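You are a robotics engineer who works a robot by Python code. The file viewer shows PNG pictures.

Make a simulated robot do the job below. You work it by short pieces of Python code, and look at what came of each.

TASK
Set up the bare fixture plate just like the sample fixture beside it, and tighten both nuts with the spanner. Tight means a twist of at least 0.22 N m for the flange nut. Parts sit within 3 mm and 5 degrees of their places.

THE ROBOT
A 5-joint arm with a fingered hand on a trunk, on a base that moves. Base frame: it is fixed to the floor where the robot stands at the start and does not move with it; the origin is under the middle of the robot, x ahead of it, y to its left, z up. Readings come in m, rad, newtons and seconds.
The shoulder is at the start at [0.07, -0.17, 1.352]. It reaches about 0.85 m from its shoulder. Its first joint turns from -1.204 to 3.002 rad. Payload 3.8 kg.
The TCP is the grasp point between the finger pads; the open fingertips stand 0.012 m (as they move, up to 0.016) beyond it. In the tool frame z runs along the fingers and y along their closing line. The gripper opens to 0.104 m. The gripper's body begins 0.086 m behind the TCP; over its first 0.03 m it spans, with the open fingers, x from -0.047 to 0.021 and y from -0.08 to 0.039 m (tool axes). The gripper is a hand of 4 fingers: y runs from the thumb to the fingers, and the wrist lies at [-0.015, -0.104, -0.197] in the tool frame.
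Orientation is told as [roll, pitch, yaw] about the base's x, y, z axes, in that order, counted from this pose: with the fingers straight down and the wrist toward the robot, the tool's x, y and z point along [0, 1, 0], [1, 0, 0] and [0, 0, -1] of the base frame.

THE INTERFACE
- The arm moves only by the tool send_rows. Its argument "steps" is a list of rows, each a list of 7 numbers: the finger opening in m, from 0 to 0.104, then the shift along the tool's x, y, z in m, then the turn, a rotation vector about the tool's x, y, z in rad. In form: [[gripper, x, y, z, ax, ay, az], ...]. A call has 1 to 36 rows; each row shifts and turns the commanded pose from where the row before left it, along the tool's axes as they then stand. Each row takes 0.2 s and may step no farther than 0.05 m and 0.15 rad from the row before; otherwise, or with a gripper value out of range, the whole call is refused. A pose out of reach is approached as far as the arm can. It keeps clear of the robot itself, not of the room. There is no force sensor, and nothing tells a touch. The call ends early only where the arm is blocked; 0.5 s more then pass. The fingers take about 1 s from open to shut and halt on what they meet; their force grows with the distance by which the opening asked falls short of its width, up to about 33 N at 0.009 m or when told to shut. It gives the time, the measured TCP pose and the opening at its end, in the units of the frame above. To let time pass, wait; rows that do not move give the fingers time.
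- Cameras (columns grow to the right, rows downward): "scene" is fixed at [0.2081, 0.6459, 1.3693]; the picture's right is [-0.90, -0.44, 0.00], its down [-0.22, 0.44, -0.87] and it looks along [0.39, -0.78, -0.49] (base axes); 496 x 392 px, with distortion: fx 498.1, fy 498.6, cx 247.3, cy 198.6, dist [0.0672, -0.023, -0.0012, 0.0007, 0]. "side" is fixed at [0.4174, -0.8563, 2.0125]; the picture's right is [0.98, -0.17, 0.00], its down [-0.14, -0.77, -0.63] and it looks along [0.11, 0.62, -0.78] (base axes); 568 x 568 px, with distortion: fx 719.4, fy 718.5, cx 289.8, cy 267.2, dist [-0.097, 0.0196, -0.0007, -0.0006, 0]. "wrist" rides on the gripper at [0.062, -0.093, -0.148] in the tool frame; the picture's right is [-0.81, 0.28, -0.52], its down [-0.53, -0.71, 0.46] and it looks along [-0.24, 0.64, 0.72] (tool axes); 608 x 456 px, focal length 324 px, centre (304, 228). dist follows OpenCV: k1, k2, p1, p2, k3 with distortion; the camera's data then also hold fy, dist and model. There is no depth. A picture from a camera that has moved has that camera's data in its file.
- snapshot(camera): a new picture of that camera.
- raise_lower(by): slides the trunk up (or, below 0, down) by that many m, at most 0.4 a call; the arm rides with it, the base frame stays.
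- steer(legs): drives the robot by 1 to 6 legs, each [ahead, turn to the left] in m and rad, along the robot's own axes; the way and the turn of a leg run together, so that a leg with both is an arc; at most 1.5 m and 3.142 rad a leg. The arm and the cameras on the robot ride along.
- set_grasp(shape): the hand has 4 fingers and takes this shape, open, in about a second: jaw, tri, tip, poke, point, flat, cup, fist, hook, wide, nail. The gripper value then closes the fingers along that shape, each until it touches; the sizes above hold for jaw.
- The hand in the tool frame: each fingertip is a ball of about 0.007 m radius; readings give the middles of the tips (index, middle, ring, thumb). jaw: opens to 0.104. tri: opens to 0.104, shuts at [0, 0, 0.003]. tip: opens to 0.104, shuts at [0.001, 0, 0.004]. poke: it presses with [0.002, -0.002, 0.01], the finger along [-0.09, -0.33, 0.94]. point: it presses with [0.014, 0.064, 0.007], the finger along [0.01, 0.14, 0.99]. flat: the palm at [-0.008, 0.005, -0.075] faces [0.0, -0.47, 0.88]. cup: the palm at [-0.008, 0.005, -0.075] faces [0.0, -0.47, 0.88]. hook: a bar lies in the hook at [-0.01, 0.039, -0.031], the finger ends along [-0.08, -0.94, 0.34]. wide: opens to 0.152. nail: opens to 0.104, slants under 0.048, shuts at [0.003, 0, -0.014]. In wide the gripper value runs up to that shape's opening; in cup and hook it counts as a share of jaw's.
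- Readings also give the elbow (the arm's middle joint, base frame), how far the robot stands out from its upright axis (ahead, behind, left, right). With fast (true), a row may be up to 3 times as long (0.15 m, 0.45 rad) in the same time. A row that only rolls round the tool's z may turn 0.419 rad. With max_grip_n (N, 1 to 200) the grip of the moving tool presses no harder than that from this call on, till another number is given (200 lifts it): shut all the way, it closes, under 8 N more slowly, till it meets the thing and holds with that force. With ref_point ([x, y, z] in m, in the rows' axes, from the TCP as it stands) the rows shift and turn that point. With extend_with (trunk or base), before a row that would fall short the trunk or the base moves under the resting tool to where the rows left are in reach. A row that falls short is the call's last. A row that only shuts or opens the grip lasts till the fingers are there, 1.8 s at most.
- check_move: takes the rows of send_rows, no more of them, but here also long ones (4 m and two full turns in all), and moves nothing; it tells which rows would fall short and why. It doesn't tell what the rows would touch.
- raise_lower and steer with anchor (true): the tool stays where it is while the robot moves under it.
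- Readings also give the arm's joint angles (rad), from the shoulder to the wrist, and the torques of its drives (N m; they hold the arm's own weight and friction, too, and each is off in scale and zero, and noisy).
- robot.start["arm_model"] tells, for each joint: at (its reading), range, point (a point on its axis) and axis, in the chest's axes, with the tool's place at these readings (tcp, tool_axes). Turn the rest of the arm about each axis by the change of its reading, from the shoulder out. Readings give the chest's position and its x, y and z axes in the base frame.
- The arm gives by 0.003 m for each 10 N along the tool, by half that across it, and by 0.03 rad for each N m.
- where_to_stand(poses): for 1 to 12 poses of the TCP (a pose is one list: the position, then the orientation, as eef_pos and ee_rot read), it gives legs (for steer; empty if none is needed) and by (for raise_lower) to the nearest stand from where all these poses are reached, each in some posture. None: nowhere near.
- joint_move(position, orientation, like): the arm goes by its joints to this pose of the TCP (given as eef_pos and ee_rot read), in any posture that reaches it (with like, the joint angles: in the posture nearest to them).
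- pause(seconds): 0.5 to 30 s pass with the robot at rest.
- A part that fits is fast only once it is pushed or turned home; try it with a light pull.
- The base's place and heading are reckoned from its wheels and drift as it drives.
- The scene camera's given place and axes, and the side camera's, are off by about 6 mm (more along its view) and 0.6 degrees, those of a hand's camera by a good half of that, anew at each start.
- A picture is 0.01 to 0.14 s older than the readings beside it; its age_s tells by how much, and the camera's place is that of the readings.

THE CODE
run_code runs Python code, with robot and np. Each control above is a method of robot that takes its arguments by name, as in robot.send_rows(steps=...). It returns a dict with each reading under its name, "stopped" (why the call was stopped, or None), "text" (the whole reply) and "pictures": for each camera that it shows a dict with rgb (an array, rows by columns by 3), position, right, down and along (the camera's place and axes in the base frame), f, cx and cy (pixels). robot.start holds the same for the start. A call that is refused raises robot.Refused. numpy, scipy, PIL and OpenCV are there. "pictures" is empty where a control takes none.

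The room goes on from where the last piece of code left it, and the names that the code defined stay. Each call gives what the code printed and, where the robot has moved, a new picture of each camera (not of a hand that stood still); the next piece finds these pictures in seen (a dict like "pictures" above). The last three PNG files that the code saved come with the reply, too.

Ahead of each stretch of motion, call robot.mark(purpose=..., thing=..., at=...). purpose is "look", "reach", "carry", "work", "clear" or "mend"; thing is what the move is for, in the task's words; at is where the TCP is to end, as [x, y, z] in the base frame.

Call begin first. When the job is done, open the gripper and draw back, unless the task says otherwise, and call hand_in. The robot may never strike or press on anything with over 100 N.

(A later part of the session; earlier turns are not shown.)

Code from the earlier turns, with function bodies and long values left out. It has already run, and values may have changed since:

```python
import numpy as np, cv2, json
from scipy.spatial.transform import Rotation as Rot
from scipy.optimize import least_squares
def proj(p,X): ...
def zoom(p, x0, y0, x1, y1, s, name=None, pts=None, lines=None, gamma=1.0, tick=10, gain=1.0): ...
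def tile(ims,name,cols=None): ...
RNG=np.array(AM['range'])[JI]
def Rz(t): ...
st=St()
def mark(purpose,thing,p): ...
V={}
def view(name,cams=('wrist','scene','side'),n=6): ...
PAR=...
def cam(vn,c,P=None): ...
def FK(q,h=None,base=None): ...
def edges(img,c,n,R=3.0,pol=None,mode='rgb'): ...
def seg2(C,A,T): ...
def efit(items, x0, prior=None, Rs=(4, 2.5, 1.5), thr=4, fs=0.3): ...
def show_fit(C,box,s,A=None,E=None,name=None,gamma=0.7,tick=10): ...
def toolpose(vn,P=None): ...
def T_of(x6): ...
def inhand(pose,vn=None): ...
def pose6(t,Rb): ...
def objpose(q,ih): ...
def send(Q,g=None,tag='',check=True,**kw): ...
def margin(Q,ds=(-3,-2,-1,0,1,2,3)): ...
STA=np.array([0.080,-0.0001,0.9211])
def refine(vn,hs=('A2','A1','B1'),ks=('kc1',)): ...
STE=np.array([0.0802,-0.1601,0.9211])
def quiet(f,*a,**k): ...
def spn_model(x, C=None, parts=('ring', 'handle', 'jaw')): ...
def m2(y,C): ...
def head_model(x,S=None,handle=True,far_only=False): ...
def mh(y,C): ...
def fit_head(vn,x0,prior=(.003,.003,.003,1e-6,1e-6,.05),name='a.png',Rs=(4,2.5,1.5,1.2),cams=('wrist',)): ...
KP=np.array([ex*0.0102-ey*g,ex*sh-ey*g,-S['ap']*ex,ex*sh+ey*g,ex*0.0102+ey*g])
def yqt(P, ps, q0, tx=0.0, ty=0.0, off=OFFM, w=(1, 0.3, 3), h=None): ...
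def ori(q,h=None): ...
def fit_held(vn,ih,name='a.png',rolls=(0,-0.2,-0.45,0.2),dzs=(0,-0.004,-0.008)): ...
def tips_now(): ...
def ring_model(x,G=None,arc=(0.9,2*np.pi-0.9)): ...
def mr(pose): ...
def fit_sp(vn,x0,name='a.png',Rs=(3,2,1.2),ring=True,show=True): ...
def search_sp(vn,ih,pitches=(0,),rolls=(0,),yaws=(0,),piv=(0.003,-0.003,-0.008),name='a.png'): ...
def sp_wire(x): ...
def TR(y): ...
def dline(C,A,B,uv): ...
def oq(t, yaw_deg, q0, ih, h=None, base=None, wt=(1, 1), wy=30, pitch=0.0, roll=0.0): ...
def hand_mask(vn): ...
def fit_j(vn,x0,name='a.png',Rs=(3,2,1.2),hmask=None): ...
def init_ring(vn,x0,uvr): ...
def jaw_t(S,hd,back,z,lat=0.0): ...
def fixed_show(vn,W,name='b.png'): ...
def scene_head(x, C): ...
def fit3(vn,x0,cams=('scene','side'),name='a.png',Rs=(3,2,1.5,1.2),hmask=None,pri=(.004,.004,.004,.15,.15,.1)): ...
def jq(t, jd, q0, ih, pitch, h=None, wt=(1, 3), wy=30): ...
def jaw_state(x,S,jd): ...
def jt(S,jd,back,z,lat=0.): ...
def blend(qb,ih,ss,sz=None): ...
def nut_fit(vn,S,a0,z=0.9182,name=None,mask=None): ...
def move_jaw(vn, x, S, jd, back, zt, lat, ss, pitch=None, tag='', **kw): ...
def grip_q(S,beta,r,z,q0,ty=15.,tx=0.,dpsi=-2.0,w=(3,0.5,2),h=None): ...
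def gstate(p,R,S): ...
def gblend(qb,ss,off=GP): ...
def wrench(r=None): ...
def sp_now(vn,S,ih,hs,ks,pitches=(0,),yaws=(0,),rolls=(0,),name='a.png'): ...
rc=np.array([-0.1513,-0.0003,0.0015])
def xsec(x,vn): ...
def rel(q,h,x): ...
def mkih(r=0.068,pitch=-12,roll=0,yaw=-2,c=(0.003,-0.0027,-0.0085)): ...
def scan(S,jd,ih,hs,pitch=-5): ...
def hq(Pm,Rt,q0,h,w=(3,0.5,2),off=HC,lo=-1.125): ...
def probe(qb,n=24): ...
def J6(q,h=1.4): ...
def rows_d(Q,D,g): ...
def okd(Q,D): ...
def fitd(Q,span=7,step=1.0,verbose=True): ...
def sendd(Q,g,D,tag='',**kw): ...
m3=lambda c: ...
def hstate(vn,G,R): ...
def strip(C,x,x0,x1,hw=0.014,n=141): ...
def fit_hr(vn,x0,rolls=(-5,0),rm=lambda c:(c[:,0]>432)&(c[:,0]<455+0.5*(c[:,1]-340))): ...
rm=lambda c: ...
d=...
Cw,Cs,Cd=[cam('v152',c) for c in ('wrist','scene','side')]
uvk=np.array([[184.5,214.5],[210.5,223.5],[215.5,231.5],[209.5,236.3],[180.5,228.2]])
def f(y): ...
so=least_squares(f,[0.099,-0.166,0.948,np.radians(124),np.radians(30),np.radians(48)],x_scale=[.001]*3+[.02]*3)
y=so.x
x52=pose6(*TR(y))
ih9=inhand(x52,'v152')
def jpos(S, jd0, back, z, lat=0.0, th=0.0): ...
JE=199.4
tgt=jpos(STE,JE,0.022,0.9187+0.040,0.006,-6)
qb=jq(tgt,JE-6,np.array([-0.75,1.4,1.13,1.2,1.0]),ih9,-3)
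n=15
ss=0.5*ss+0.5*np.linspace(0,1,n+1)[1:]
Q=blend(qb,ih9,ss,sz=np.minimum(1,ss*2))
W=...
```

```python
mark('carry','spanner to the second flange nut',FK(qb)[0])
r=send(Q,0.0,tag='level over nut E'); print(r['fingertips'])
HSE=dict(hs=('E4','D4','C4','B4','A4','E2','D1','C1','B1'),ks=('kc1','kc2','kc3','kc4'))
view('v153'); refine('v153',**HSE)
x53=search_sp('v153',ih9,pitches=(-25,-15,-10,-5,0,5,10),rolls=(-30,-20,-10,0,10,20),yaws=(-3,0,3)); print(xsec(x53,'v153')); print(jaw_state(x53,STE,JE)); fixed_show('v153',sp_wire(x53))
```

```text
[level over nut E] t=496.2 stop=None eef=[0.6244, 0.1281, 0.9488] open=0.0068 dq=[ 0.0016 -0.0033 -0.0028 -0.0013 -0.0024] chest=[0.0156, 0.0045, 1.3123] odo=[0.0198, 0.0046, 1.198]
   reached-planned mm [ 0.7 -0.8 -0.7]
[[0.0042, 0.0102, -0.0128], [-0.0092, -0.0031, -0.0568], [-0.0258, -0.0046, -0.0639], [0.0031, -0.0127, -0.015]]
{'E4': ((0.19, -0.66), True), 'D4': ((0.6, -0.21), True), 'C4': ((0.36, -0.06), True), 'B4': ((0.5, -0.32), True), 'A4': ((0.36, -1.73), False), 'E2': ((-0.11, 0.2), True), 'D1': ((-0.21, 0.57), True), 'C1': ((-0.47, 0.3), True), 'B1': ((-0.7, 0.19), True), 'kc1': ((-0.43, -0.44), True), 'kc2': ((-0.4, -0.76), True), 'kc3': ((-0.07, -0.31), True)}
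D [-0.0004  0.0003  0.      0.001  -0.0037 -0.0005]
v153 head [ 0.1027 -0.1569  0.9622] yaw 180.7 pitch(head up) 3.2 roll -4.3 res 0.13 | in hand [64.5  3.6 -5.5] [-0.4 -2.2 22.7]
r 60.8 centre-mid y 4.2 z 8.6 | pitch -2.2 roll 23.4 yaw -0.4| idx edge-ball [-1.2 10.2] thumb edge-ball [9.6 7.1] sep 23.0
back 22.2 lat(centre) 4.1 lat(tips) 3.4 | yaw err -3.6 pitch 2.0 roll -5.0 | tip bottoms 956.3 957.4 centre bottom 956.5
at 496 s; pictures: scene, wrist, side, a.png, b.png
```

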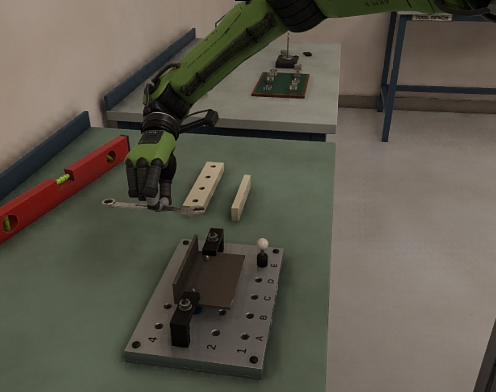

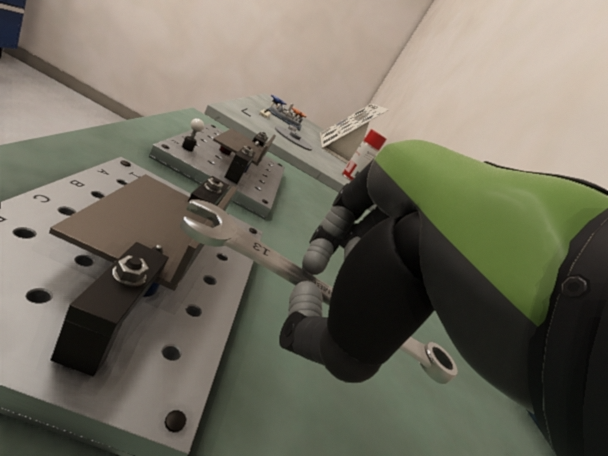

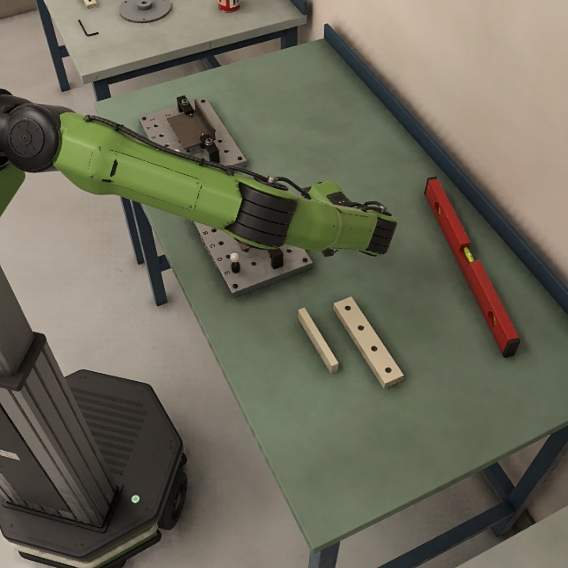

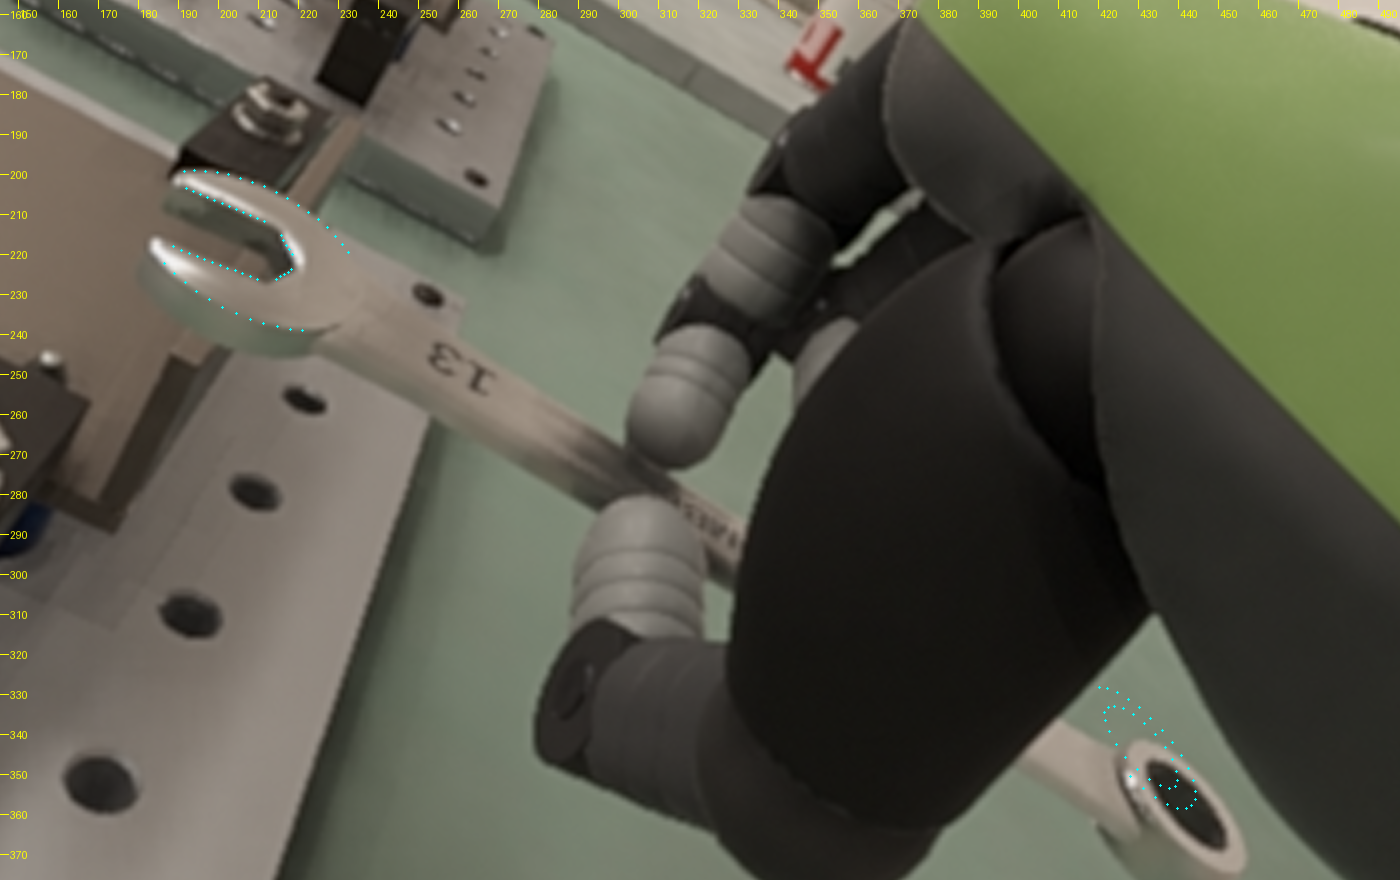

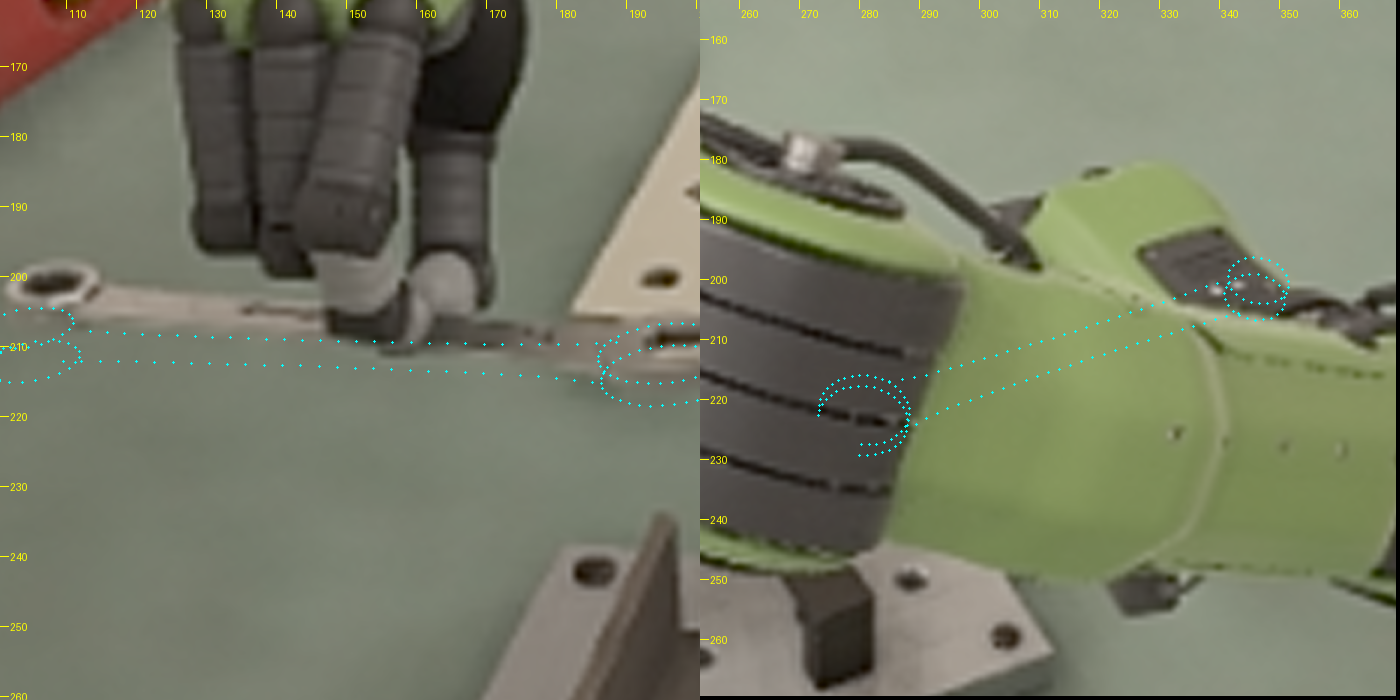

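```python
vn='v153'; Cw,Cs=cam(vn,'wrist'),cam(vn,'scene')
zoom(Cs,95,190,215,225,16,'b.png',gamma=.6,tick=5); tile([zoom(Cw,175,190,245,255,12,gamma=.7,tick=5),zoom(Cw,410,330,470,395,12,gamma=.7,tick=5)],'a.png')
```

```text
at 496 s; pictures: b.png, a.png
```

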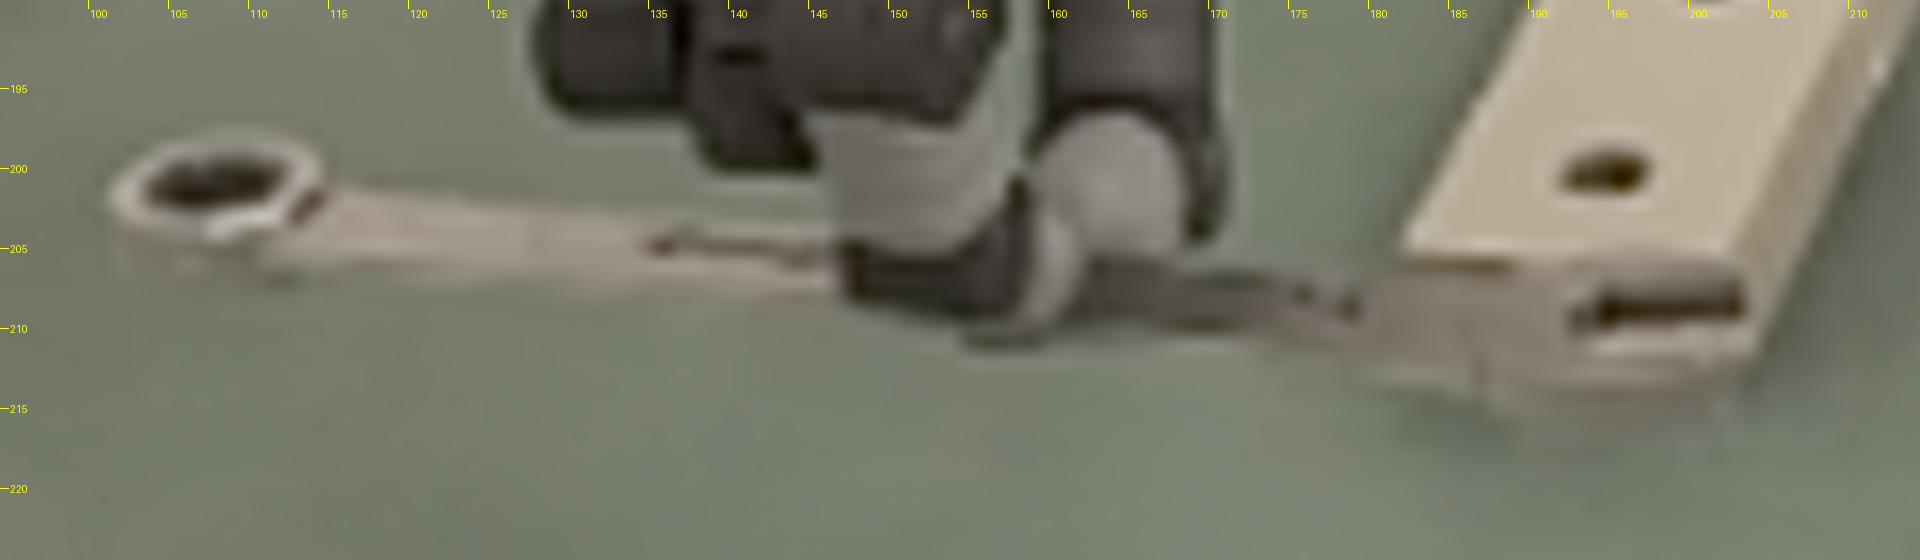

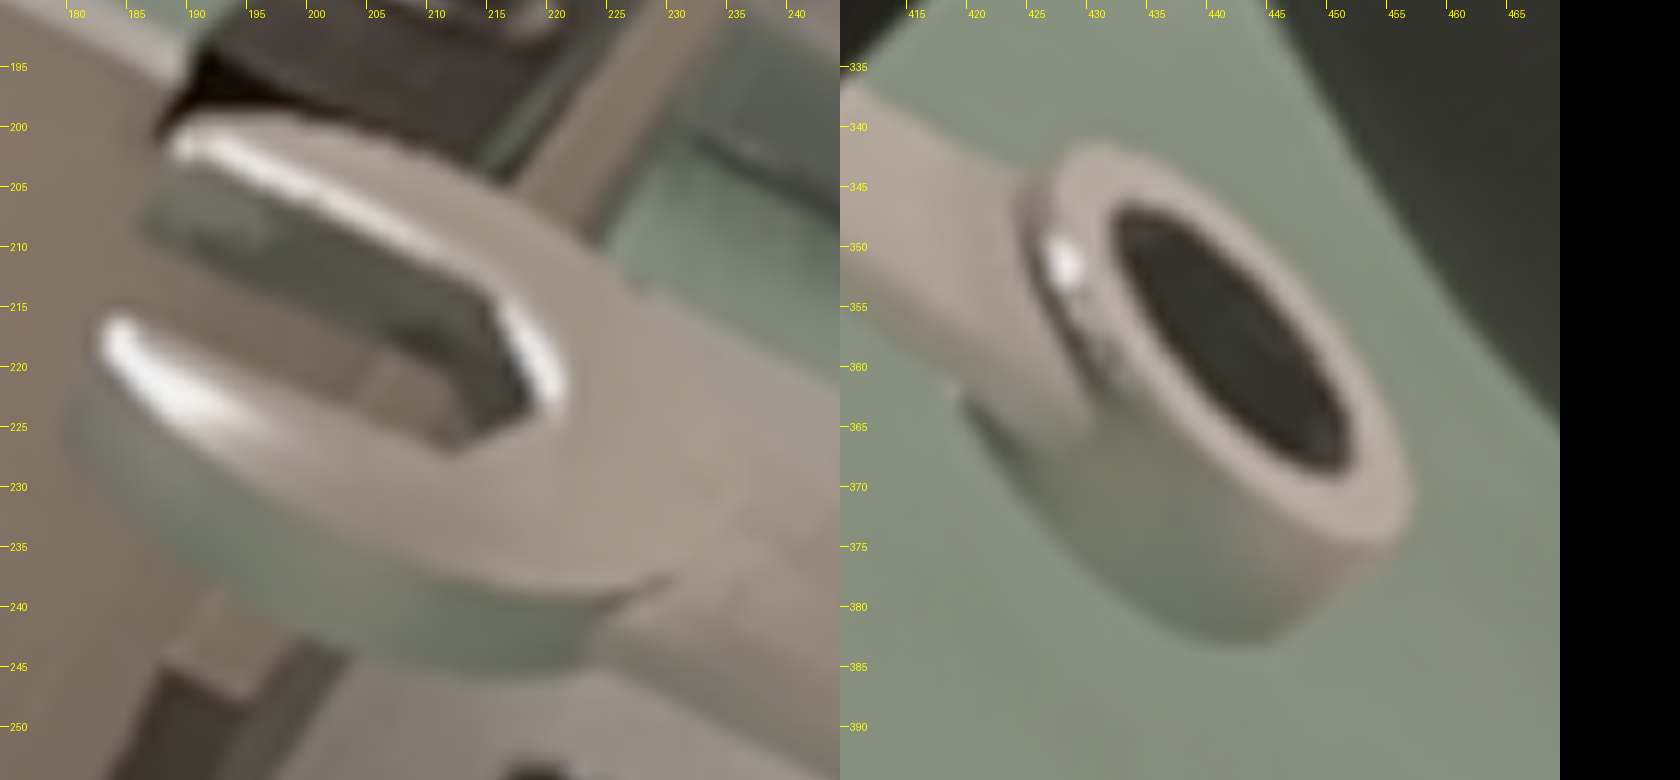

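```python
def ringm(x,L,arc=(0.9,2*np.pi-0.9),z=0.0016,y=0.0,ri=0.0068,ro=0.0102):
    return ring_model(x,dict(x=L,y=y,z=z,ri=ri,ro=ro),arc)
uvk=np.array([[189.5,202],[215.3,214],[219.8,223],[212.3,227.4],[184.8,216.3]])
def f(y):
    t,R=TR(y); c=t+R@[y[6],0,0.0016]; r=[(proj(Cw,t+KP@R.T)-uvk).ravel()*.5,proj(Cw,c)[0]-[442,357.7],proj(Cs,c)[0]-[107.9,201.0],(proj(Cs,t+R@KP[2])[0]-[192.4,209.8])]
    return np.concatenate(r)
so=least_squares(f,[0.102,-0.16,0.962,np.radians(179),0,0,-0.151],x_scale=[.001]*3+[.02]*3+[.001]); y=so.x; print(y[:3],np.degrees(y[3:6]),y[6],so.fun.round(1))
x0=np.r_[pose6(*TR(y)),y[6]]
def sc_head(x,C):
    # scene camera: outline of the top face's jaw, silhouette outside
    return scene_head(x[:6],C)
its=[(Cw,lambda x,C:head_model(x[:6],handle=False),None),(Cw,lambda x,C:ringm(x[:6],x[6]),None),(Cs,lambda x,C:ringm(x[:6],x[6],arc=(2.0,4.6)),None)]
y=efit(its,x0,[.001,.001,.001,.1,.1,.05,.002],Rs=(2,1.5,1.2),thr=3); print(y,efit.res); x53=y[:6]; print(jaw_state(x53,STE,JE)); print(xsec(x53,'v153'))
A=np.vstack([head_model(x53,handle=False)[0],ringm(x53,y[6])[0]])
show_fit(Cs,(95,190,215,225),16,np.vstack([scene_head(x53,Cs)[0],ringm(x53,y[6])[0]]),name='b.png',gamma=.6,tick=5); tile([show_fit(Cw,(175,190,245,255),12,A,tick=5),show_fit(Cw,(410,330,470,395),12,A,tick=5)],'a.png')
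```

```text
[ 0.103  -0.1591  0.9633] [176.2687   2.3254  -3.5725] -0.15073750324069043 [-0.1  0.1 -0.1 -0.1  0.4  0.2 -0.2  0.1 -0.4 -0.3  0.  -0.   0.   0.1 -0.5 -0. ]
[ 0.1029 -0.1591  0.9635  0.0672  0.0366  3.0759 -0.1508] 0.14672140636918873
back 21.7 lat(centre) 6.3 lat(tips) 4.9 | yaw err -8.1 pitch 1.3 roll -4.2 | tip bottoms 957.5 958.5 centre bottom 957.8
r 61.0 centre-mid y -1.1 z 3.4 | pitch -5.0 roll 23.4 yaw 3.2| idx edge-ball [-6.5  5. ] thumb edge-ball [4.4 1.9] sep 23.0
at 496 s; pictures: b.png, a.png
```

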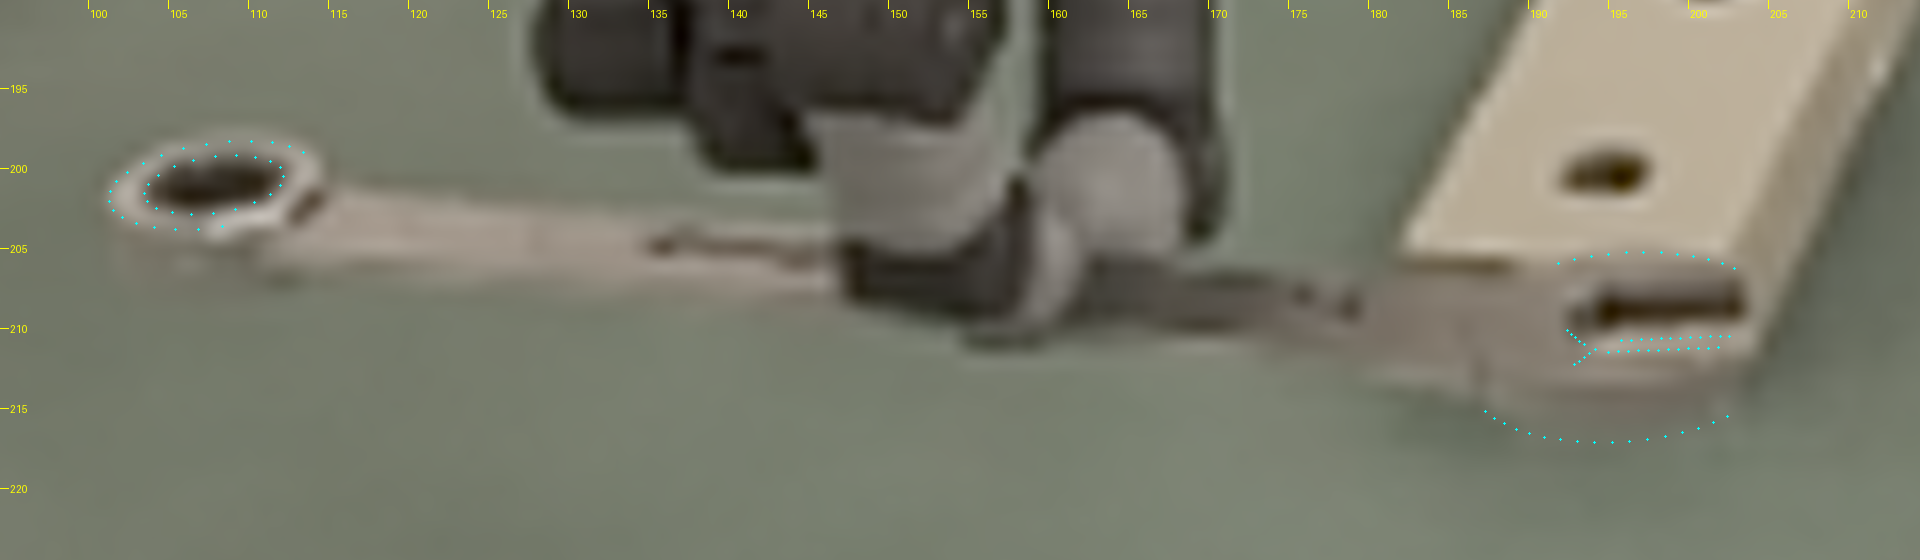

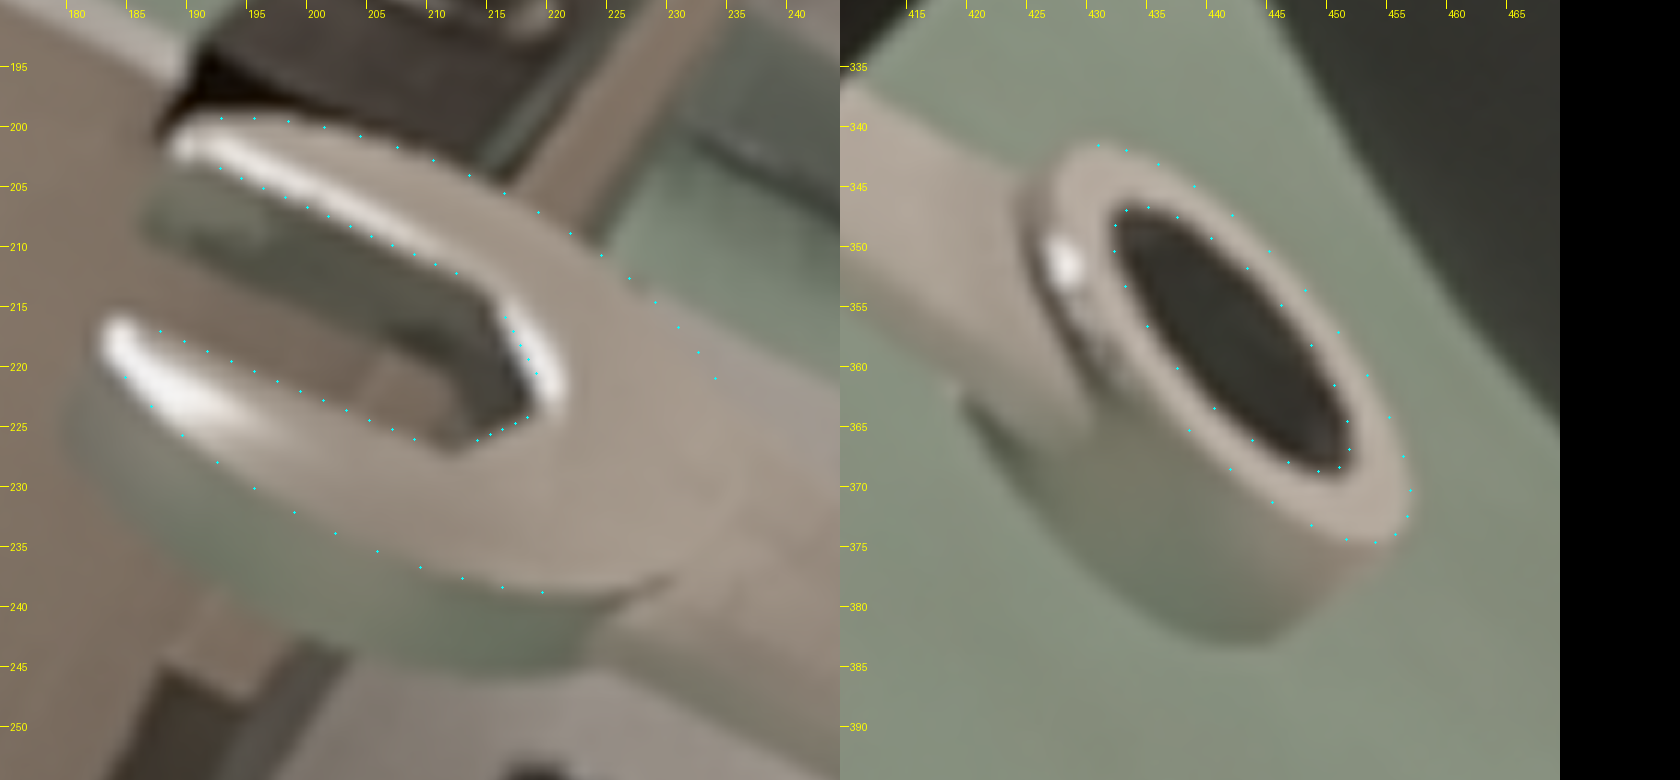

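```python
LSP=-0.1508
def fit2(vn,x0,name='a.png',Rs=(3,2,1.5,1.2),hmask=None,show=True,pri=(.002,.002,.003,.1,.1,.05),sring=True):
    Cw,Cs=cam(vn,'wrist'),cam(vn,'scene')
    its=[(Cw,lambda x,C:head_model(x,handle=False),hmask),(Cw,lambda x,C:ringm(x,LSP),None)]
    if sring: its.append((Cs,lambda x,C:ringm(x,LSP,arc=(2.0,4.6)),None))
    y=efit(its,x0,list(pri),Rs=Rs,thr=3); fit2.sc=efit.res+0.005*(140-efit.n)
    if show:
        print(vn,'res %.2f n %d'%(efit.res,efit.n),y[:3].round(4)); print('  ',xsec(y,vn))
        A=np.vstack([head_model(y,handle=False)[0],ringm(y,LSP)[0]]); t,R=T_of(y); ims=[]
        for C,P,hw,s in ((Cw,t,45,9),(Cw,t+R@[LSP,0,0],45,9),(Cs,t,22,18),(Cs,t+R@[LSP,0,0],22,18)):
            u,w=proj(C,P)[0].astype(int); ims.append(show_fit(C,(u-hw,w-hw*3//4,u+hw,w+hw*3//4),s,A if C is Cw else np.vstack([scene_head(y,C)[0],ringm(y,LSP)[0]]),gamma=.65,tick=5))
        tile(ims,name,2)
    return y
def track(vn,ih,pitches=(-6,-3,0,3,6),rolls=(-6,0,6),yaws=(-2,0,2),piv=(0.003,-0.002,-0.0105),**kw):
    p,R=toolpose(vn); Cw,Cs=cam(vn,'wrist'),cam(vn,'scene'); sc=[]; piv=np.array(piv)
    for a in pitches:
        for b in rolls:
            for c in yaws:
                D=Rot.from_euler('xyz',[b,a,c],degrees=True).as_matrix(); x=pose6(p+R@(piv+D@(ih[0]-piv)),R@D@ih[1]); s=0
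                for C,(A,T) in ((Cw,head_model(x,handle=False)),(Cw,ringm(x,LSP)),(Cs,ringm(x,LSP,arc=(2.0,4.6)))):
                    cc,n=seg2(C,A,T); s+=np.minimum(edges(C['rgb'],cc,n,1.5)[1],25).mean()
                sc.append((s,x))
    sc.sort(key=lambda a:-a[0]); best=None
    for s,x in sc[:4]:
        y=fit2(vn,x,show=False,**kw)
        if best is None or fit2.sc<best[0]: best=(fit2.sc,y)
    return fit2(vn,best[1],Rs=(1.5,1.2),**kw)
ih10=inhand(x53,'v153')
for jd in (199.4,189.4,179.4): print(jd); scan(STE,jd,ih10,(1.26,1.28,1.3,1.32,1.34))
```

```text
199.4
   h 1.26 [-0.8   1.5   1.14  1.2   1.06] yaw,pitch,roll [ 0.1  4.3 -1. ] elbow 1.221
   h 1.28 [-0.8   1.46  1.17  1.14  0.96] yaw,pitch,roll [ 0.  -0.9 -0.4] elbow 1.233
   h 1.3 [-0.79  1.42  1.18  1.09  0.85] yaw,pitch,roll [ 0.  -6.2  0.1] elbow 1.243
   h 1.32 [-0.78  1.37  1.2   1.04  0.74] yaw,pitch,roll [  0.  -11.7   0.7] elbow 1.252
   h 1.34 [-0.77  1.32  1.22  1.    0.62] yaw,pitch,roll [  0.1 -17.4   1.4] elbow 1.259
189.4
   h 1.26 [-0.8   1.44  1.12  1.17  1.26] yaw,pitch,roll [ 0.3 14.2 -1.4] elbow 1.209
   h 1.28 [-0.79  1.41  1.14  1.11  1.16] yaw,pitch,roll [ 0.1  9.  -1.1] elbow 1.221
   h 1.3 [-0.78  1.38  1.16  1.05  1.06] yaw,pitch,roll [ 0.1  3.7 -0.7] elbow 1.233
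   h 1.32 [-0.77  1.34  1.18  1.    0.95] yaw,pitch,roll [ 0.  -1.7 -0.3] elbow 1.243
   h 1.34 [-0.76  1.29  1.19  0.95  0.83] yaw,pitch,roll [ 0.  -7.3  0.2] elbow 1.251
179.4
   h 1.3 [-0.78  1.33  1.14  1.02  1.26] yaw,pitch,roll [ 0.2 14.1 -1. ] elbow 1.221
   h 1.32 [-0.77  1.29  1.16  0.96  1.16] yaw,pitch,roll [ 0.1  8.7 -0.7] elbow 1.232
   h 1.34 [-0.75  1.25  1.17  0.91  1.04] yaw,pitch,roll [ 0.   3.2 -0.4] elbow 1.242
at 496 s; pictures: none, as the robot has not moved
```

```python
J15=Rz(np.radians(15)); TPJ=J15@np.array([0.0102,0,-0.0057])
def tipq(P,jd,q0,ih,pitch=-4,h=None,w=(3,0.5,30),roll=0):
    Rj=Rz(np.radians(jd))@Rot.from_euler('y',-pitch,degrees=True).as_matrix()@Rot.from_euler('x',roll,degrees=True).as_matrix(); o=ih[0]+ih[1]@TPJ
    def f(q):
        p,R=FK(q,h); M=R@ih[1]@J15
        return np.r_[(p+R@o-P)*3000,w[0]*(np.arcsin(M[2,1])-np.radians(roll)),w[1]*(np.arcsin(M[2,0])-np.radians(pitch)),w[2]*((np.arctan2(M[1,0],M[0,0])-np.radians(jd)+np.pi)%(2*np.pi)-np.pi)]
    return least_squares(f,np.clip(q0,RNG[:,0]+.021,RNG[:,1]-.021),bounds=(RNG[:,0]+.02,RNG[:,1]-.02),xtol=1e-10,ftol=1e-10).x
def tipP(q,ih): p,R=FK(q); return p+R@(ih[0]+ih[1]@TPJ)
def plan_tip(vn,x,S,jd0,back,zt,lat,th,k=0.6,pitch=-4,q0=None):
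    ih=inhand(x,vn); t,R=T_of(x); meas=t+R@TPJ; read=FK(V[vn]['qr'],V[vn]['h']); read=read[0]+read[1]@(ih[0]+ih[1]@TPJ); cmd=tipP(st.q,ih)
    off=(read-meas)+k*(cmd-read); print('model offset',((read-meas)*1000).round(1),'lag',((cmd-read)*1000).round(1))
    qb=tipq(jt(S,jd0,back-0.0102,zt,lat)+off,jd0+th,st.q if q0 is None else q0,ih,pitch); print('planned',jaw_state(objpose(qb,ih)-np.r_[off,0,0,0],S,jd0)); return qb,ih
def tblend(qb,ih,ss): return gblend(qb,ss,off=ih[0]+ih[1]@TPJ)
qb,ih=plan_tip('v153',x53,STE,JE,0.021,0.9150,0.004,-6)
Q=tblend(qb,ih,[0.08,0.25,0.47,0.68,0.85,0.95,1.0]); margin(Q); print(qb)
mark('work','second flange nut',FK(qb)[0])
r=send(Q,0.0,tag='down beside nut E'); print(r['fingertips'])
view('v154'); quiet(refine,'v154',**HSE); print(PAR['Dv154'])
x54=track('v154',ih); print(jaw_state(x54,STE,JE))
```

```text
model offset [ 0.5 -0.3  0.2] lag [-0.7  0.5  1. ]
planned back 20.6 lat(centre) 5.0 lat(tips) 4.0 | yaw err -6.0 pitch -8.1 roll 0.1 | tip bottoms 915.0 915.0 centre bottom 916.4
margin  -3:ok -2:ok -1:ok 0:ok 1:ok 2:ok 3:ok
[-0.7398  1.3701  1.1492  1.0372  0.8655]
[down beside nut E] t=497.9 stop=None eef=[0.6235, 0.1304, 0.9183] open=0.0068 dq=[-0.0002 -0.0021  0.0008 -0.0042  0.0015] chest=[0.0156, 0.0046, 1.3123] odo=[0.0198, 0.0046, 1.198]
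   reached-planned mm [-0.  -0.3 -1. ]
[[0.0042, 0.0102, -0.0128], [-0.0092, -0.0031, -0.0568], [-0.0258, -0.0046, -0.0639], [0.0031, -0.0127, -0.015]]
[-0.0002  0.0001 -0.0004  0.0001 -0.     -0.0028]
v154 res 0.18 n 149 [ 0.1005 -0.1569  0.9212]
   r 61.1 centre-mid y -0.8 z 3.9 | pitch -5.3 roll 23.4 yaw 3.5| idx edge-ball [-6.2  5.5] thumb edge-ball [4.6 2.4] sep 23.0
back 20.7 lat(centre) 3.8 lat(tips) 2.6 | yaw err -6.9 pitch -8.1 roll 0.1 | tip bottoms 914.1 914.1 centre bottom 915.5
at 498 s; pictures: scene, wrist, side, a.png
```

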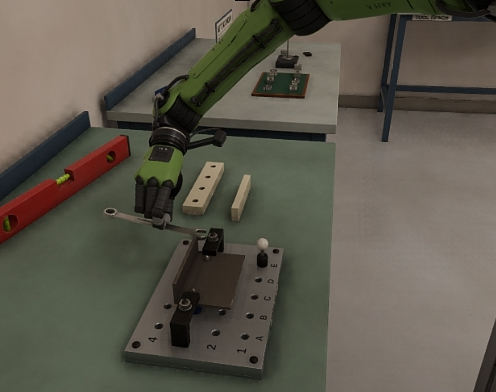

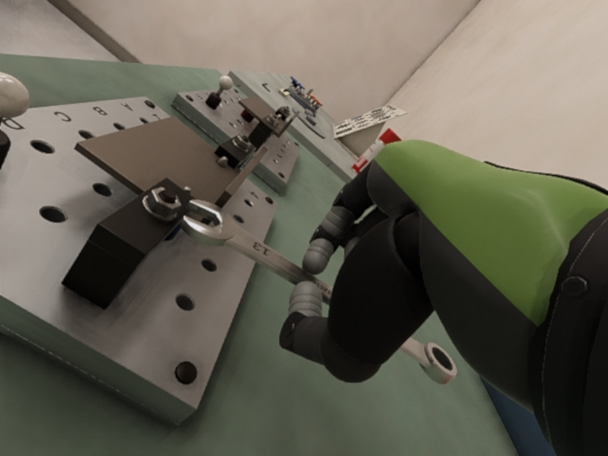

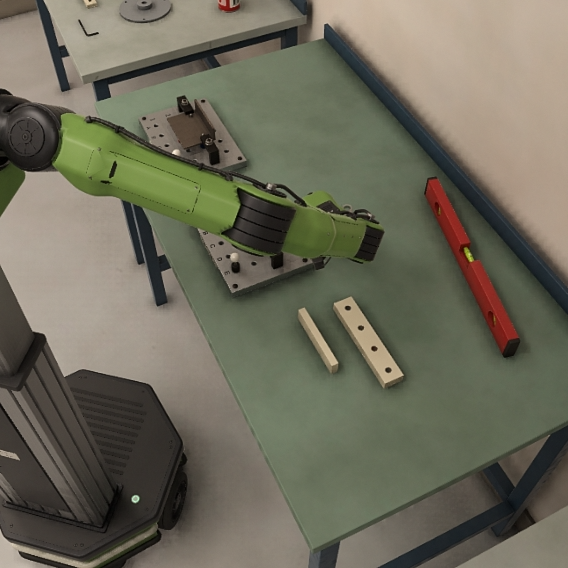

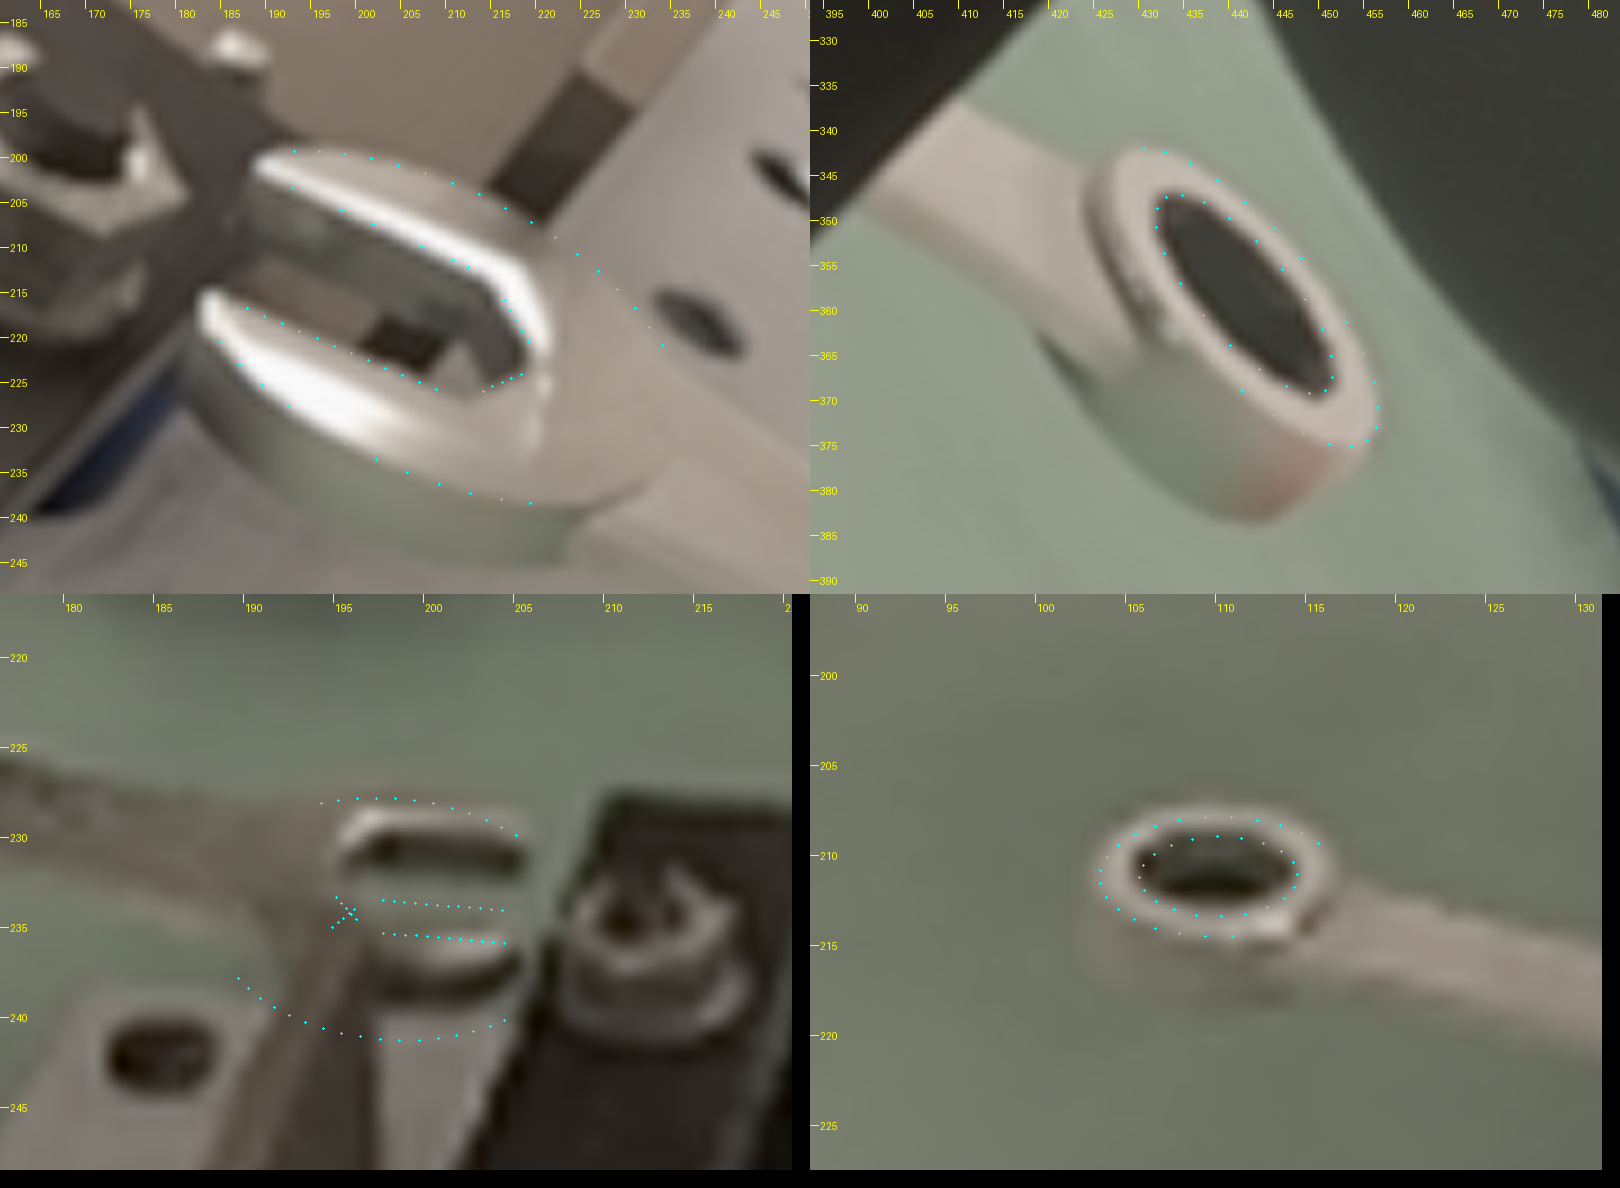

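```python
def hexw(S,a,z,af=0.013,n=8):
    v=[np.r_[S[:2]+af/np.sqrt(3)*np.array([np.cos(np.radians(a+30+60*k)),np.sin(np.radians(a+30+60*k))]),z] for k in range(7)]
    return np.vstack([np.linspace(v[k],v[k+1],n,endpoint=False) for k in range(6)])
def circ(S,r,z,n=24): th=np.linspace(0,2*np.pi,n,endpoint=False); return np.c_[S[0]+r*np.cos(th),S[1]+r*np.sin(th),np.full(n,z)]
def nutw(S,a): return np.vstack([hexw(S,a,0.9182),circ(S,0.004,0.9211,14),circ(S,0.0084,0.9104)])
def both(vn,x,S,a,name='a.png'):
    Cw,Cs=cam(vn,'wrist'),cam(vn,'scene'); A=np.vstack([head_model(x,handle=False)[0],nutw(S,a)]); m=(x[:3]+np.r_[S[:2],0.918])/2; ims=[]
    for C,hw,s in ((Cw,48,16),(Cs,19,40)):
        u,w=proj(C,m)[0].round().astype(int); ims.append(show_fit(C,(u-hw,w-hw*5//8,u+hw,w+hw*5//8),s,A,gamma=.6,tick=5))
    tile(ims,name,1)
both('v154',x54,STE,49.4)
```

```text
at 498 s; pictures: a.png
```

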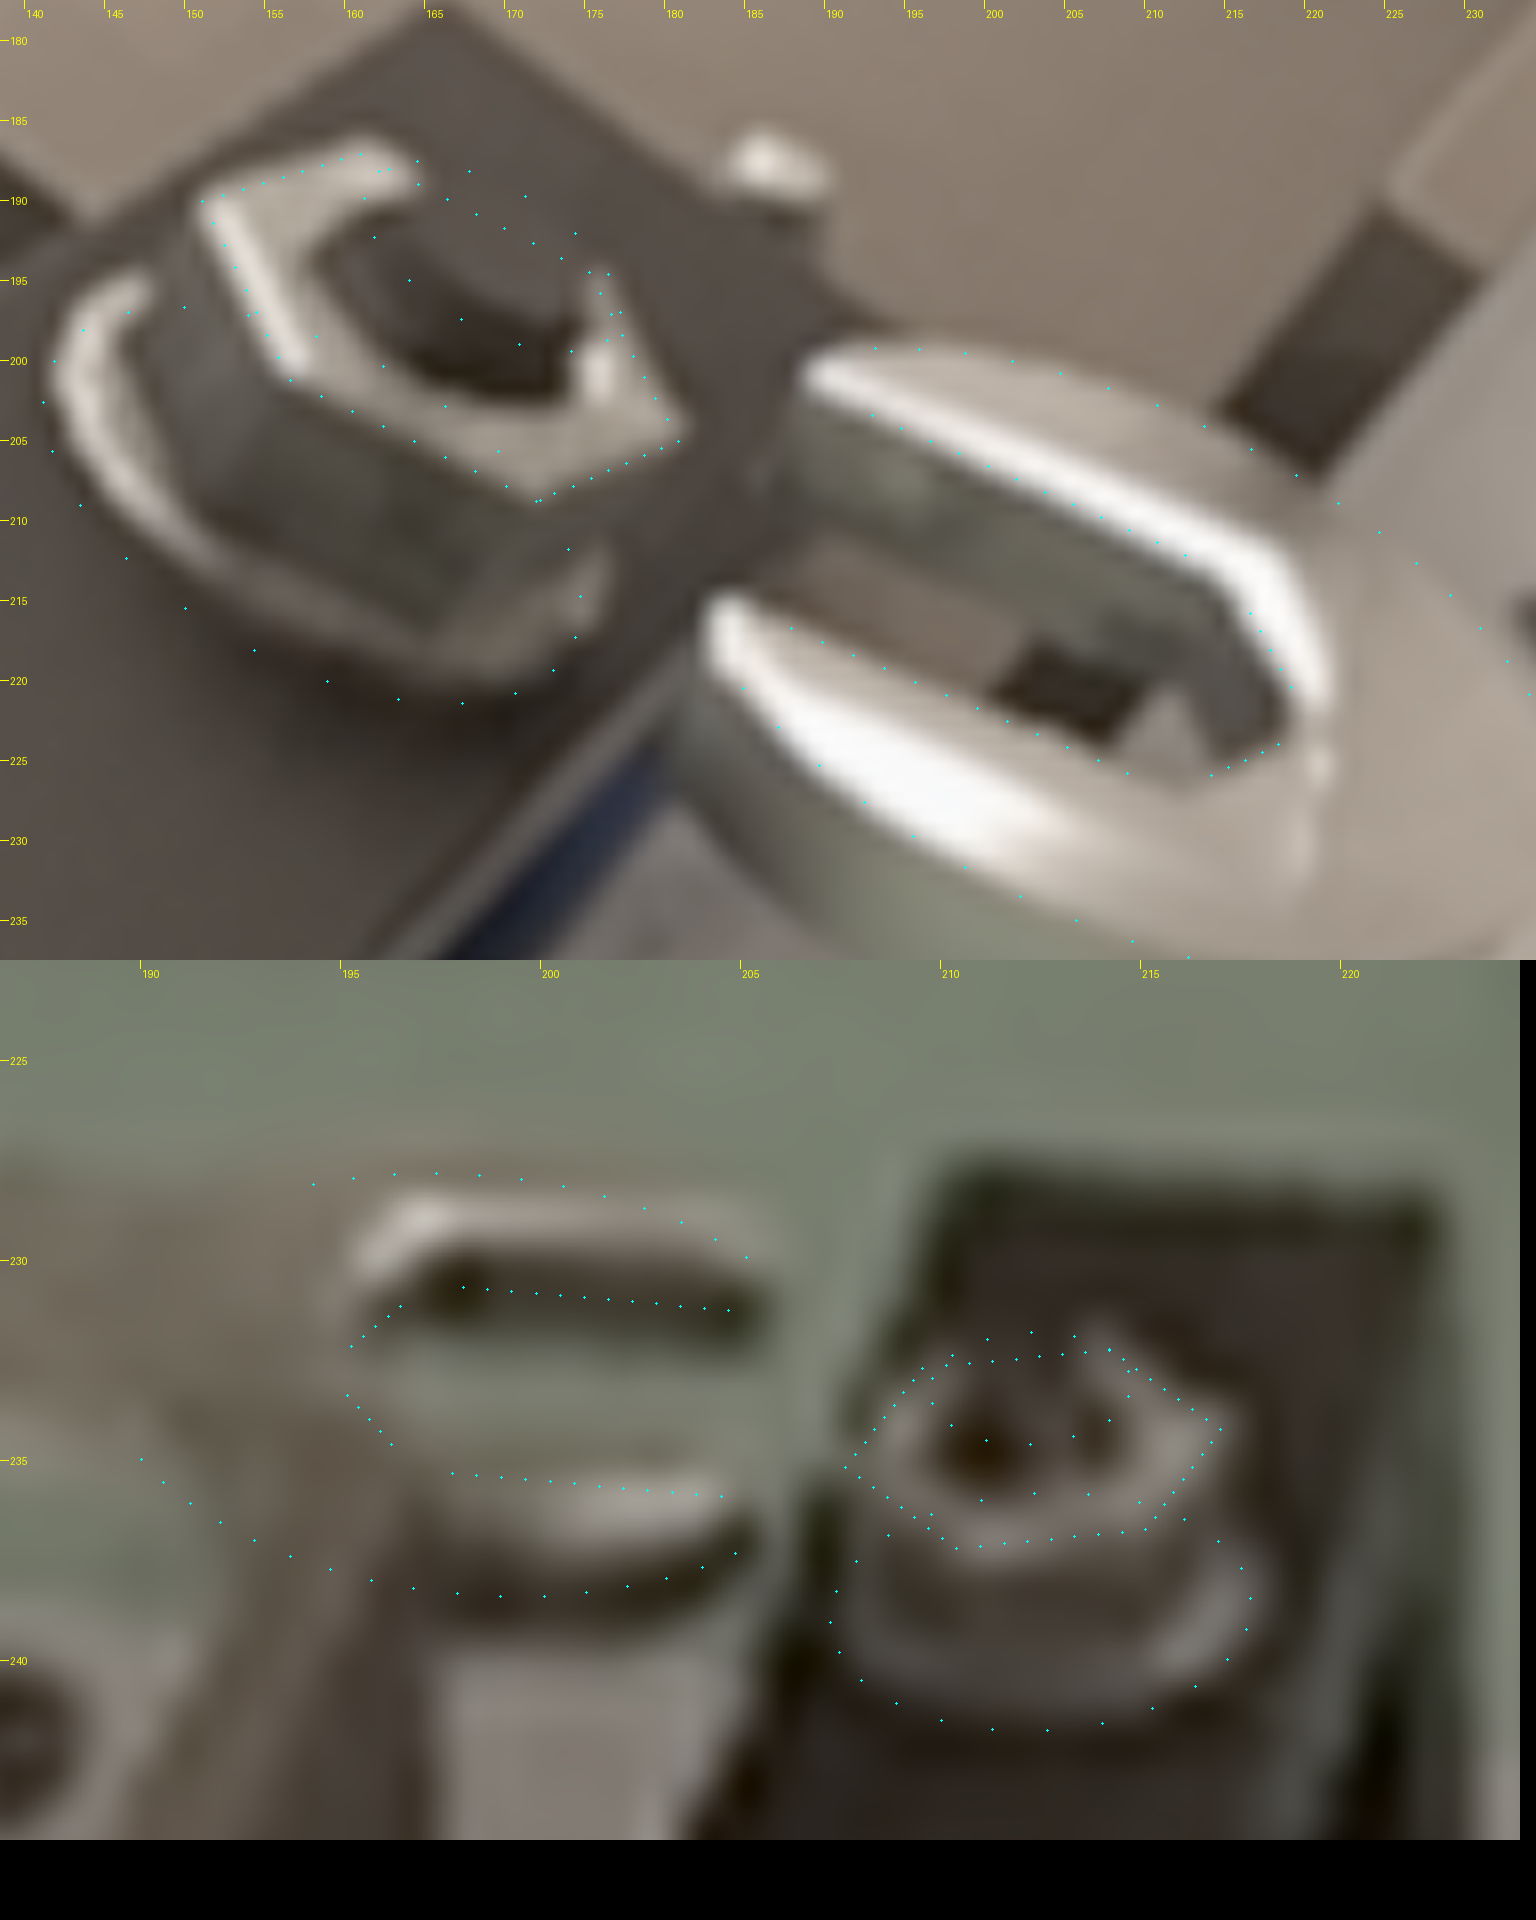

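```python
def fit2(vn,x0,name='a.png',Rs=(3,2,1.5,1.2),hmask=None,smask=None,show=True,pri=(.002,.002,.003,.1,.1,.05),sring=True,shead=True):
    Cw,Cs=cam(vn,'wrist'),cam(vn,'scene')
    its=[(Cw,lambda x,C:head_model(x,handle=False),hmask),(Cw,lambda x,C:ringm(x,LSP),None)]
    if sring: its.append((Cs,lambda x,C:ringm(x,LSP,arc=(2.0,4.6)),None))
    y=efit(its,x0,list(pri),Rs=Rs,thr=3)
    if shead: y=efit(its+[(Cs,lambda x,C:head_model(x,handle=False),smask)]*2,y,list(pri),Rs=(1.3,1.0,0.9),thr=4)
    fit2.sc=efit.res+0.005*(200-efit.n)
    if show:
        print(vn,'res %.2f n %d'%(efit.res,efit.n),y[:3].round(4)); print('  ',xsec(y,vn))
    return y
SME=lambda c:(c[:,0]>196.8)|(c[:,1]<233)
x54p=pose6(*(lambda p,R:(p+R@ih10[0],R@ih10[1]))(*toolpose('v154'))); print('by the grip of v153:',jaw_state(x54p,STE,JE))
for x0 in (x54,x54p):
    x54b=fit2('v154',x0,Rs=(1.2,),smask=SME); print(jaw_state(x54b,STE,JE))
both('v154',x54b,STE,49.4)
y=nut_fit('v154',STE,49.4)
```

```text
by the grip of v153: back 20.5 lat(centre) 4.7 lat(tips) 3.5 | yaw err -6.4 pitch -8.0 roll 0.1 | tip bottoms 914.5 914.5 centre bottom 915.9
v154 res 0.20 n 240 [ 0.1005 -0.1549  0.92  ]
   r 61.1 centre-mid y -0.0 z 5.0 | pitch -6.1 roll 23.0 yaw 4.0| idx edge-ball [-5.5  6.5] thumb edge-ball [5.4 3.5] sep 23.0
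back 21.5 lat(centre) 1.9 lat(tips) 0.6 | yaw err -7.7 pitch -8.6 roll -0.2 | tip bottoms 912.8 912.8 centre bottom 914.3
v154 res 0.21 n 252 [ 0.1004 -0.1584  0.9221]
   r 61.1 centre-mid y -1.4 z 3.1 | pitch -4.7 roll 23.8 yaw 3.1| idx edge-ball [-6.8  4.7] thumb edge-ball [4.1 1.5] sep 23.0
back 20.2 lat(centre) 5.2 lat(tips) 4.1 | yaw err -6.2 pitch -7.6 roll 0.4 | tip bottoms 915.1 915.0 centre bottom 916.4
v154 nut offset [-0.26  0.16] flats 49.2 res 0.09
at 498 s; pictures: a.png
```

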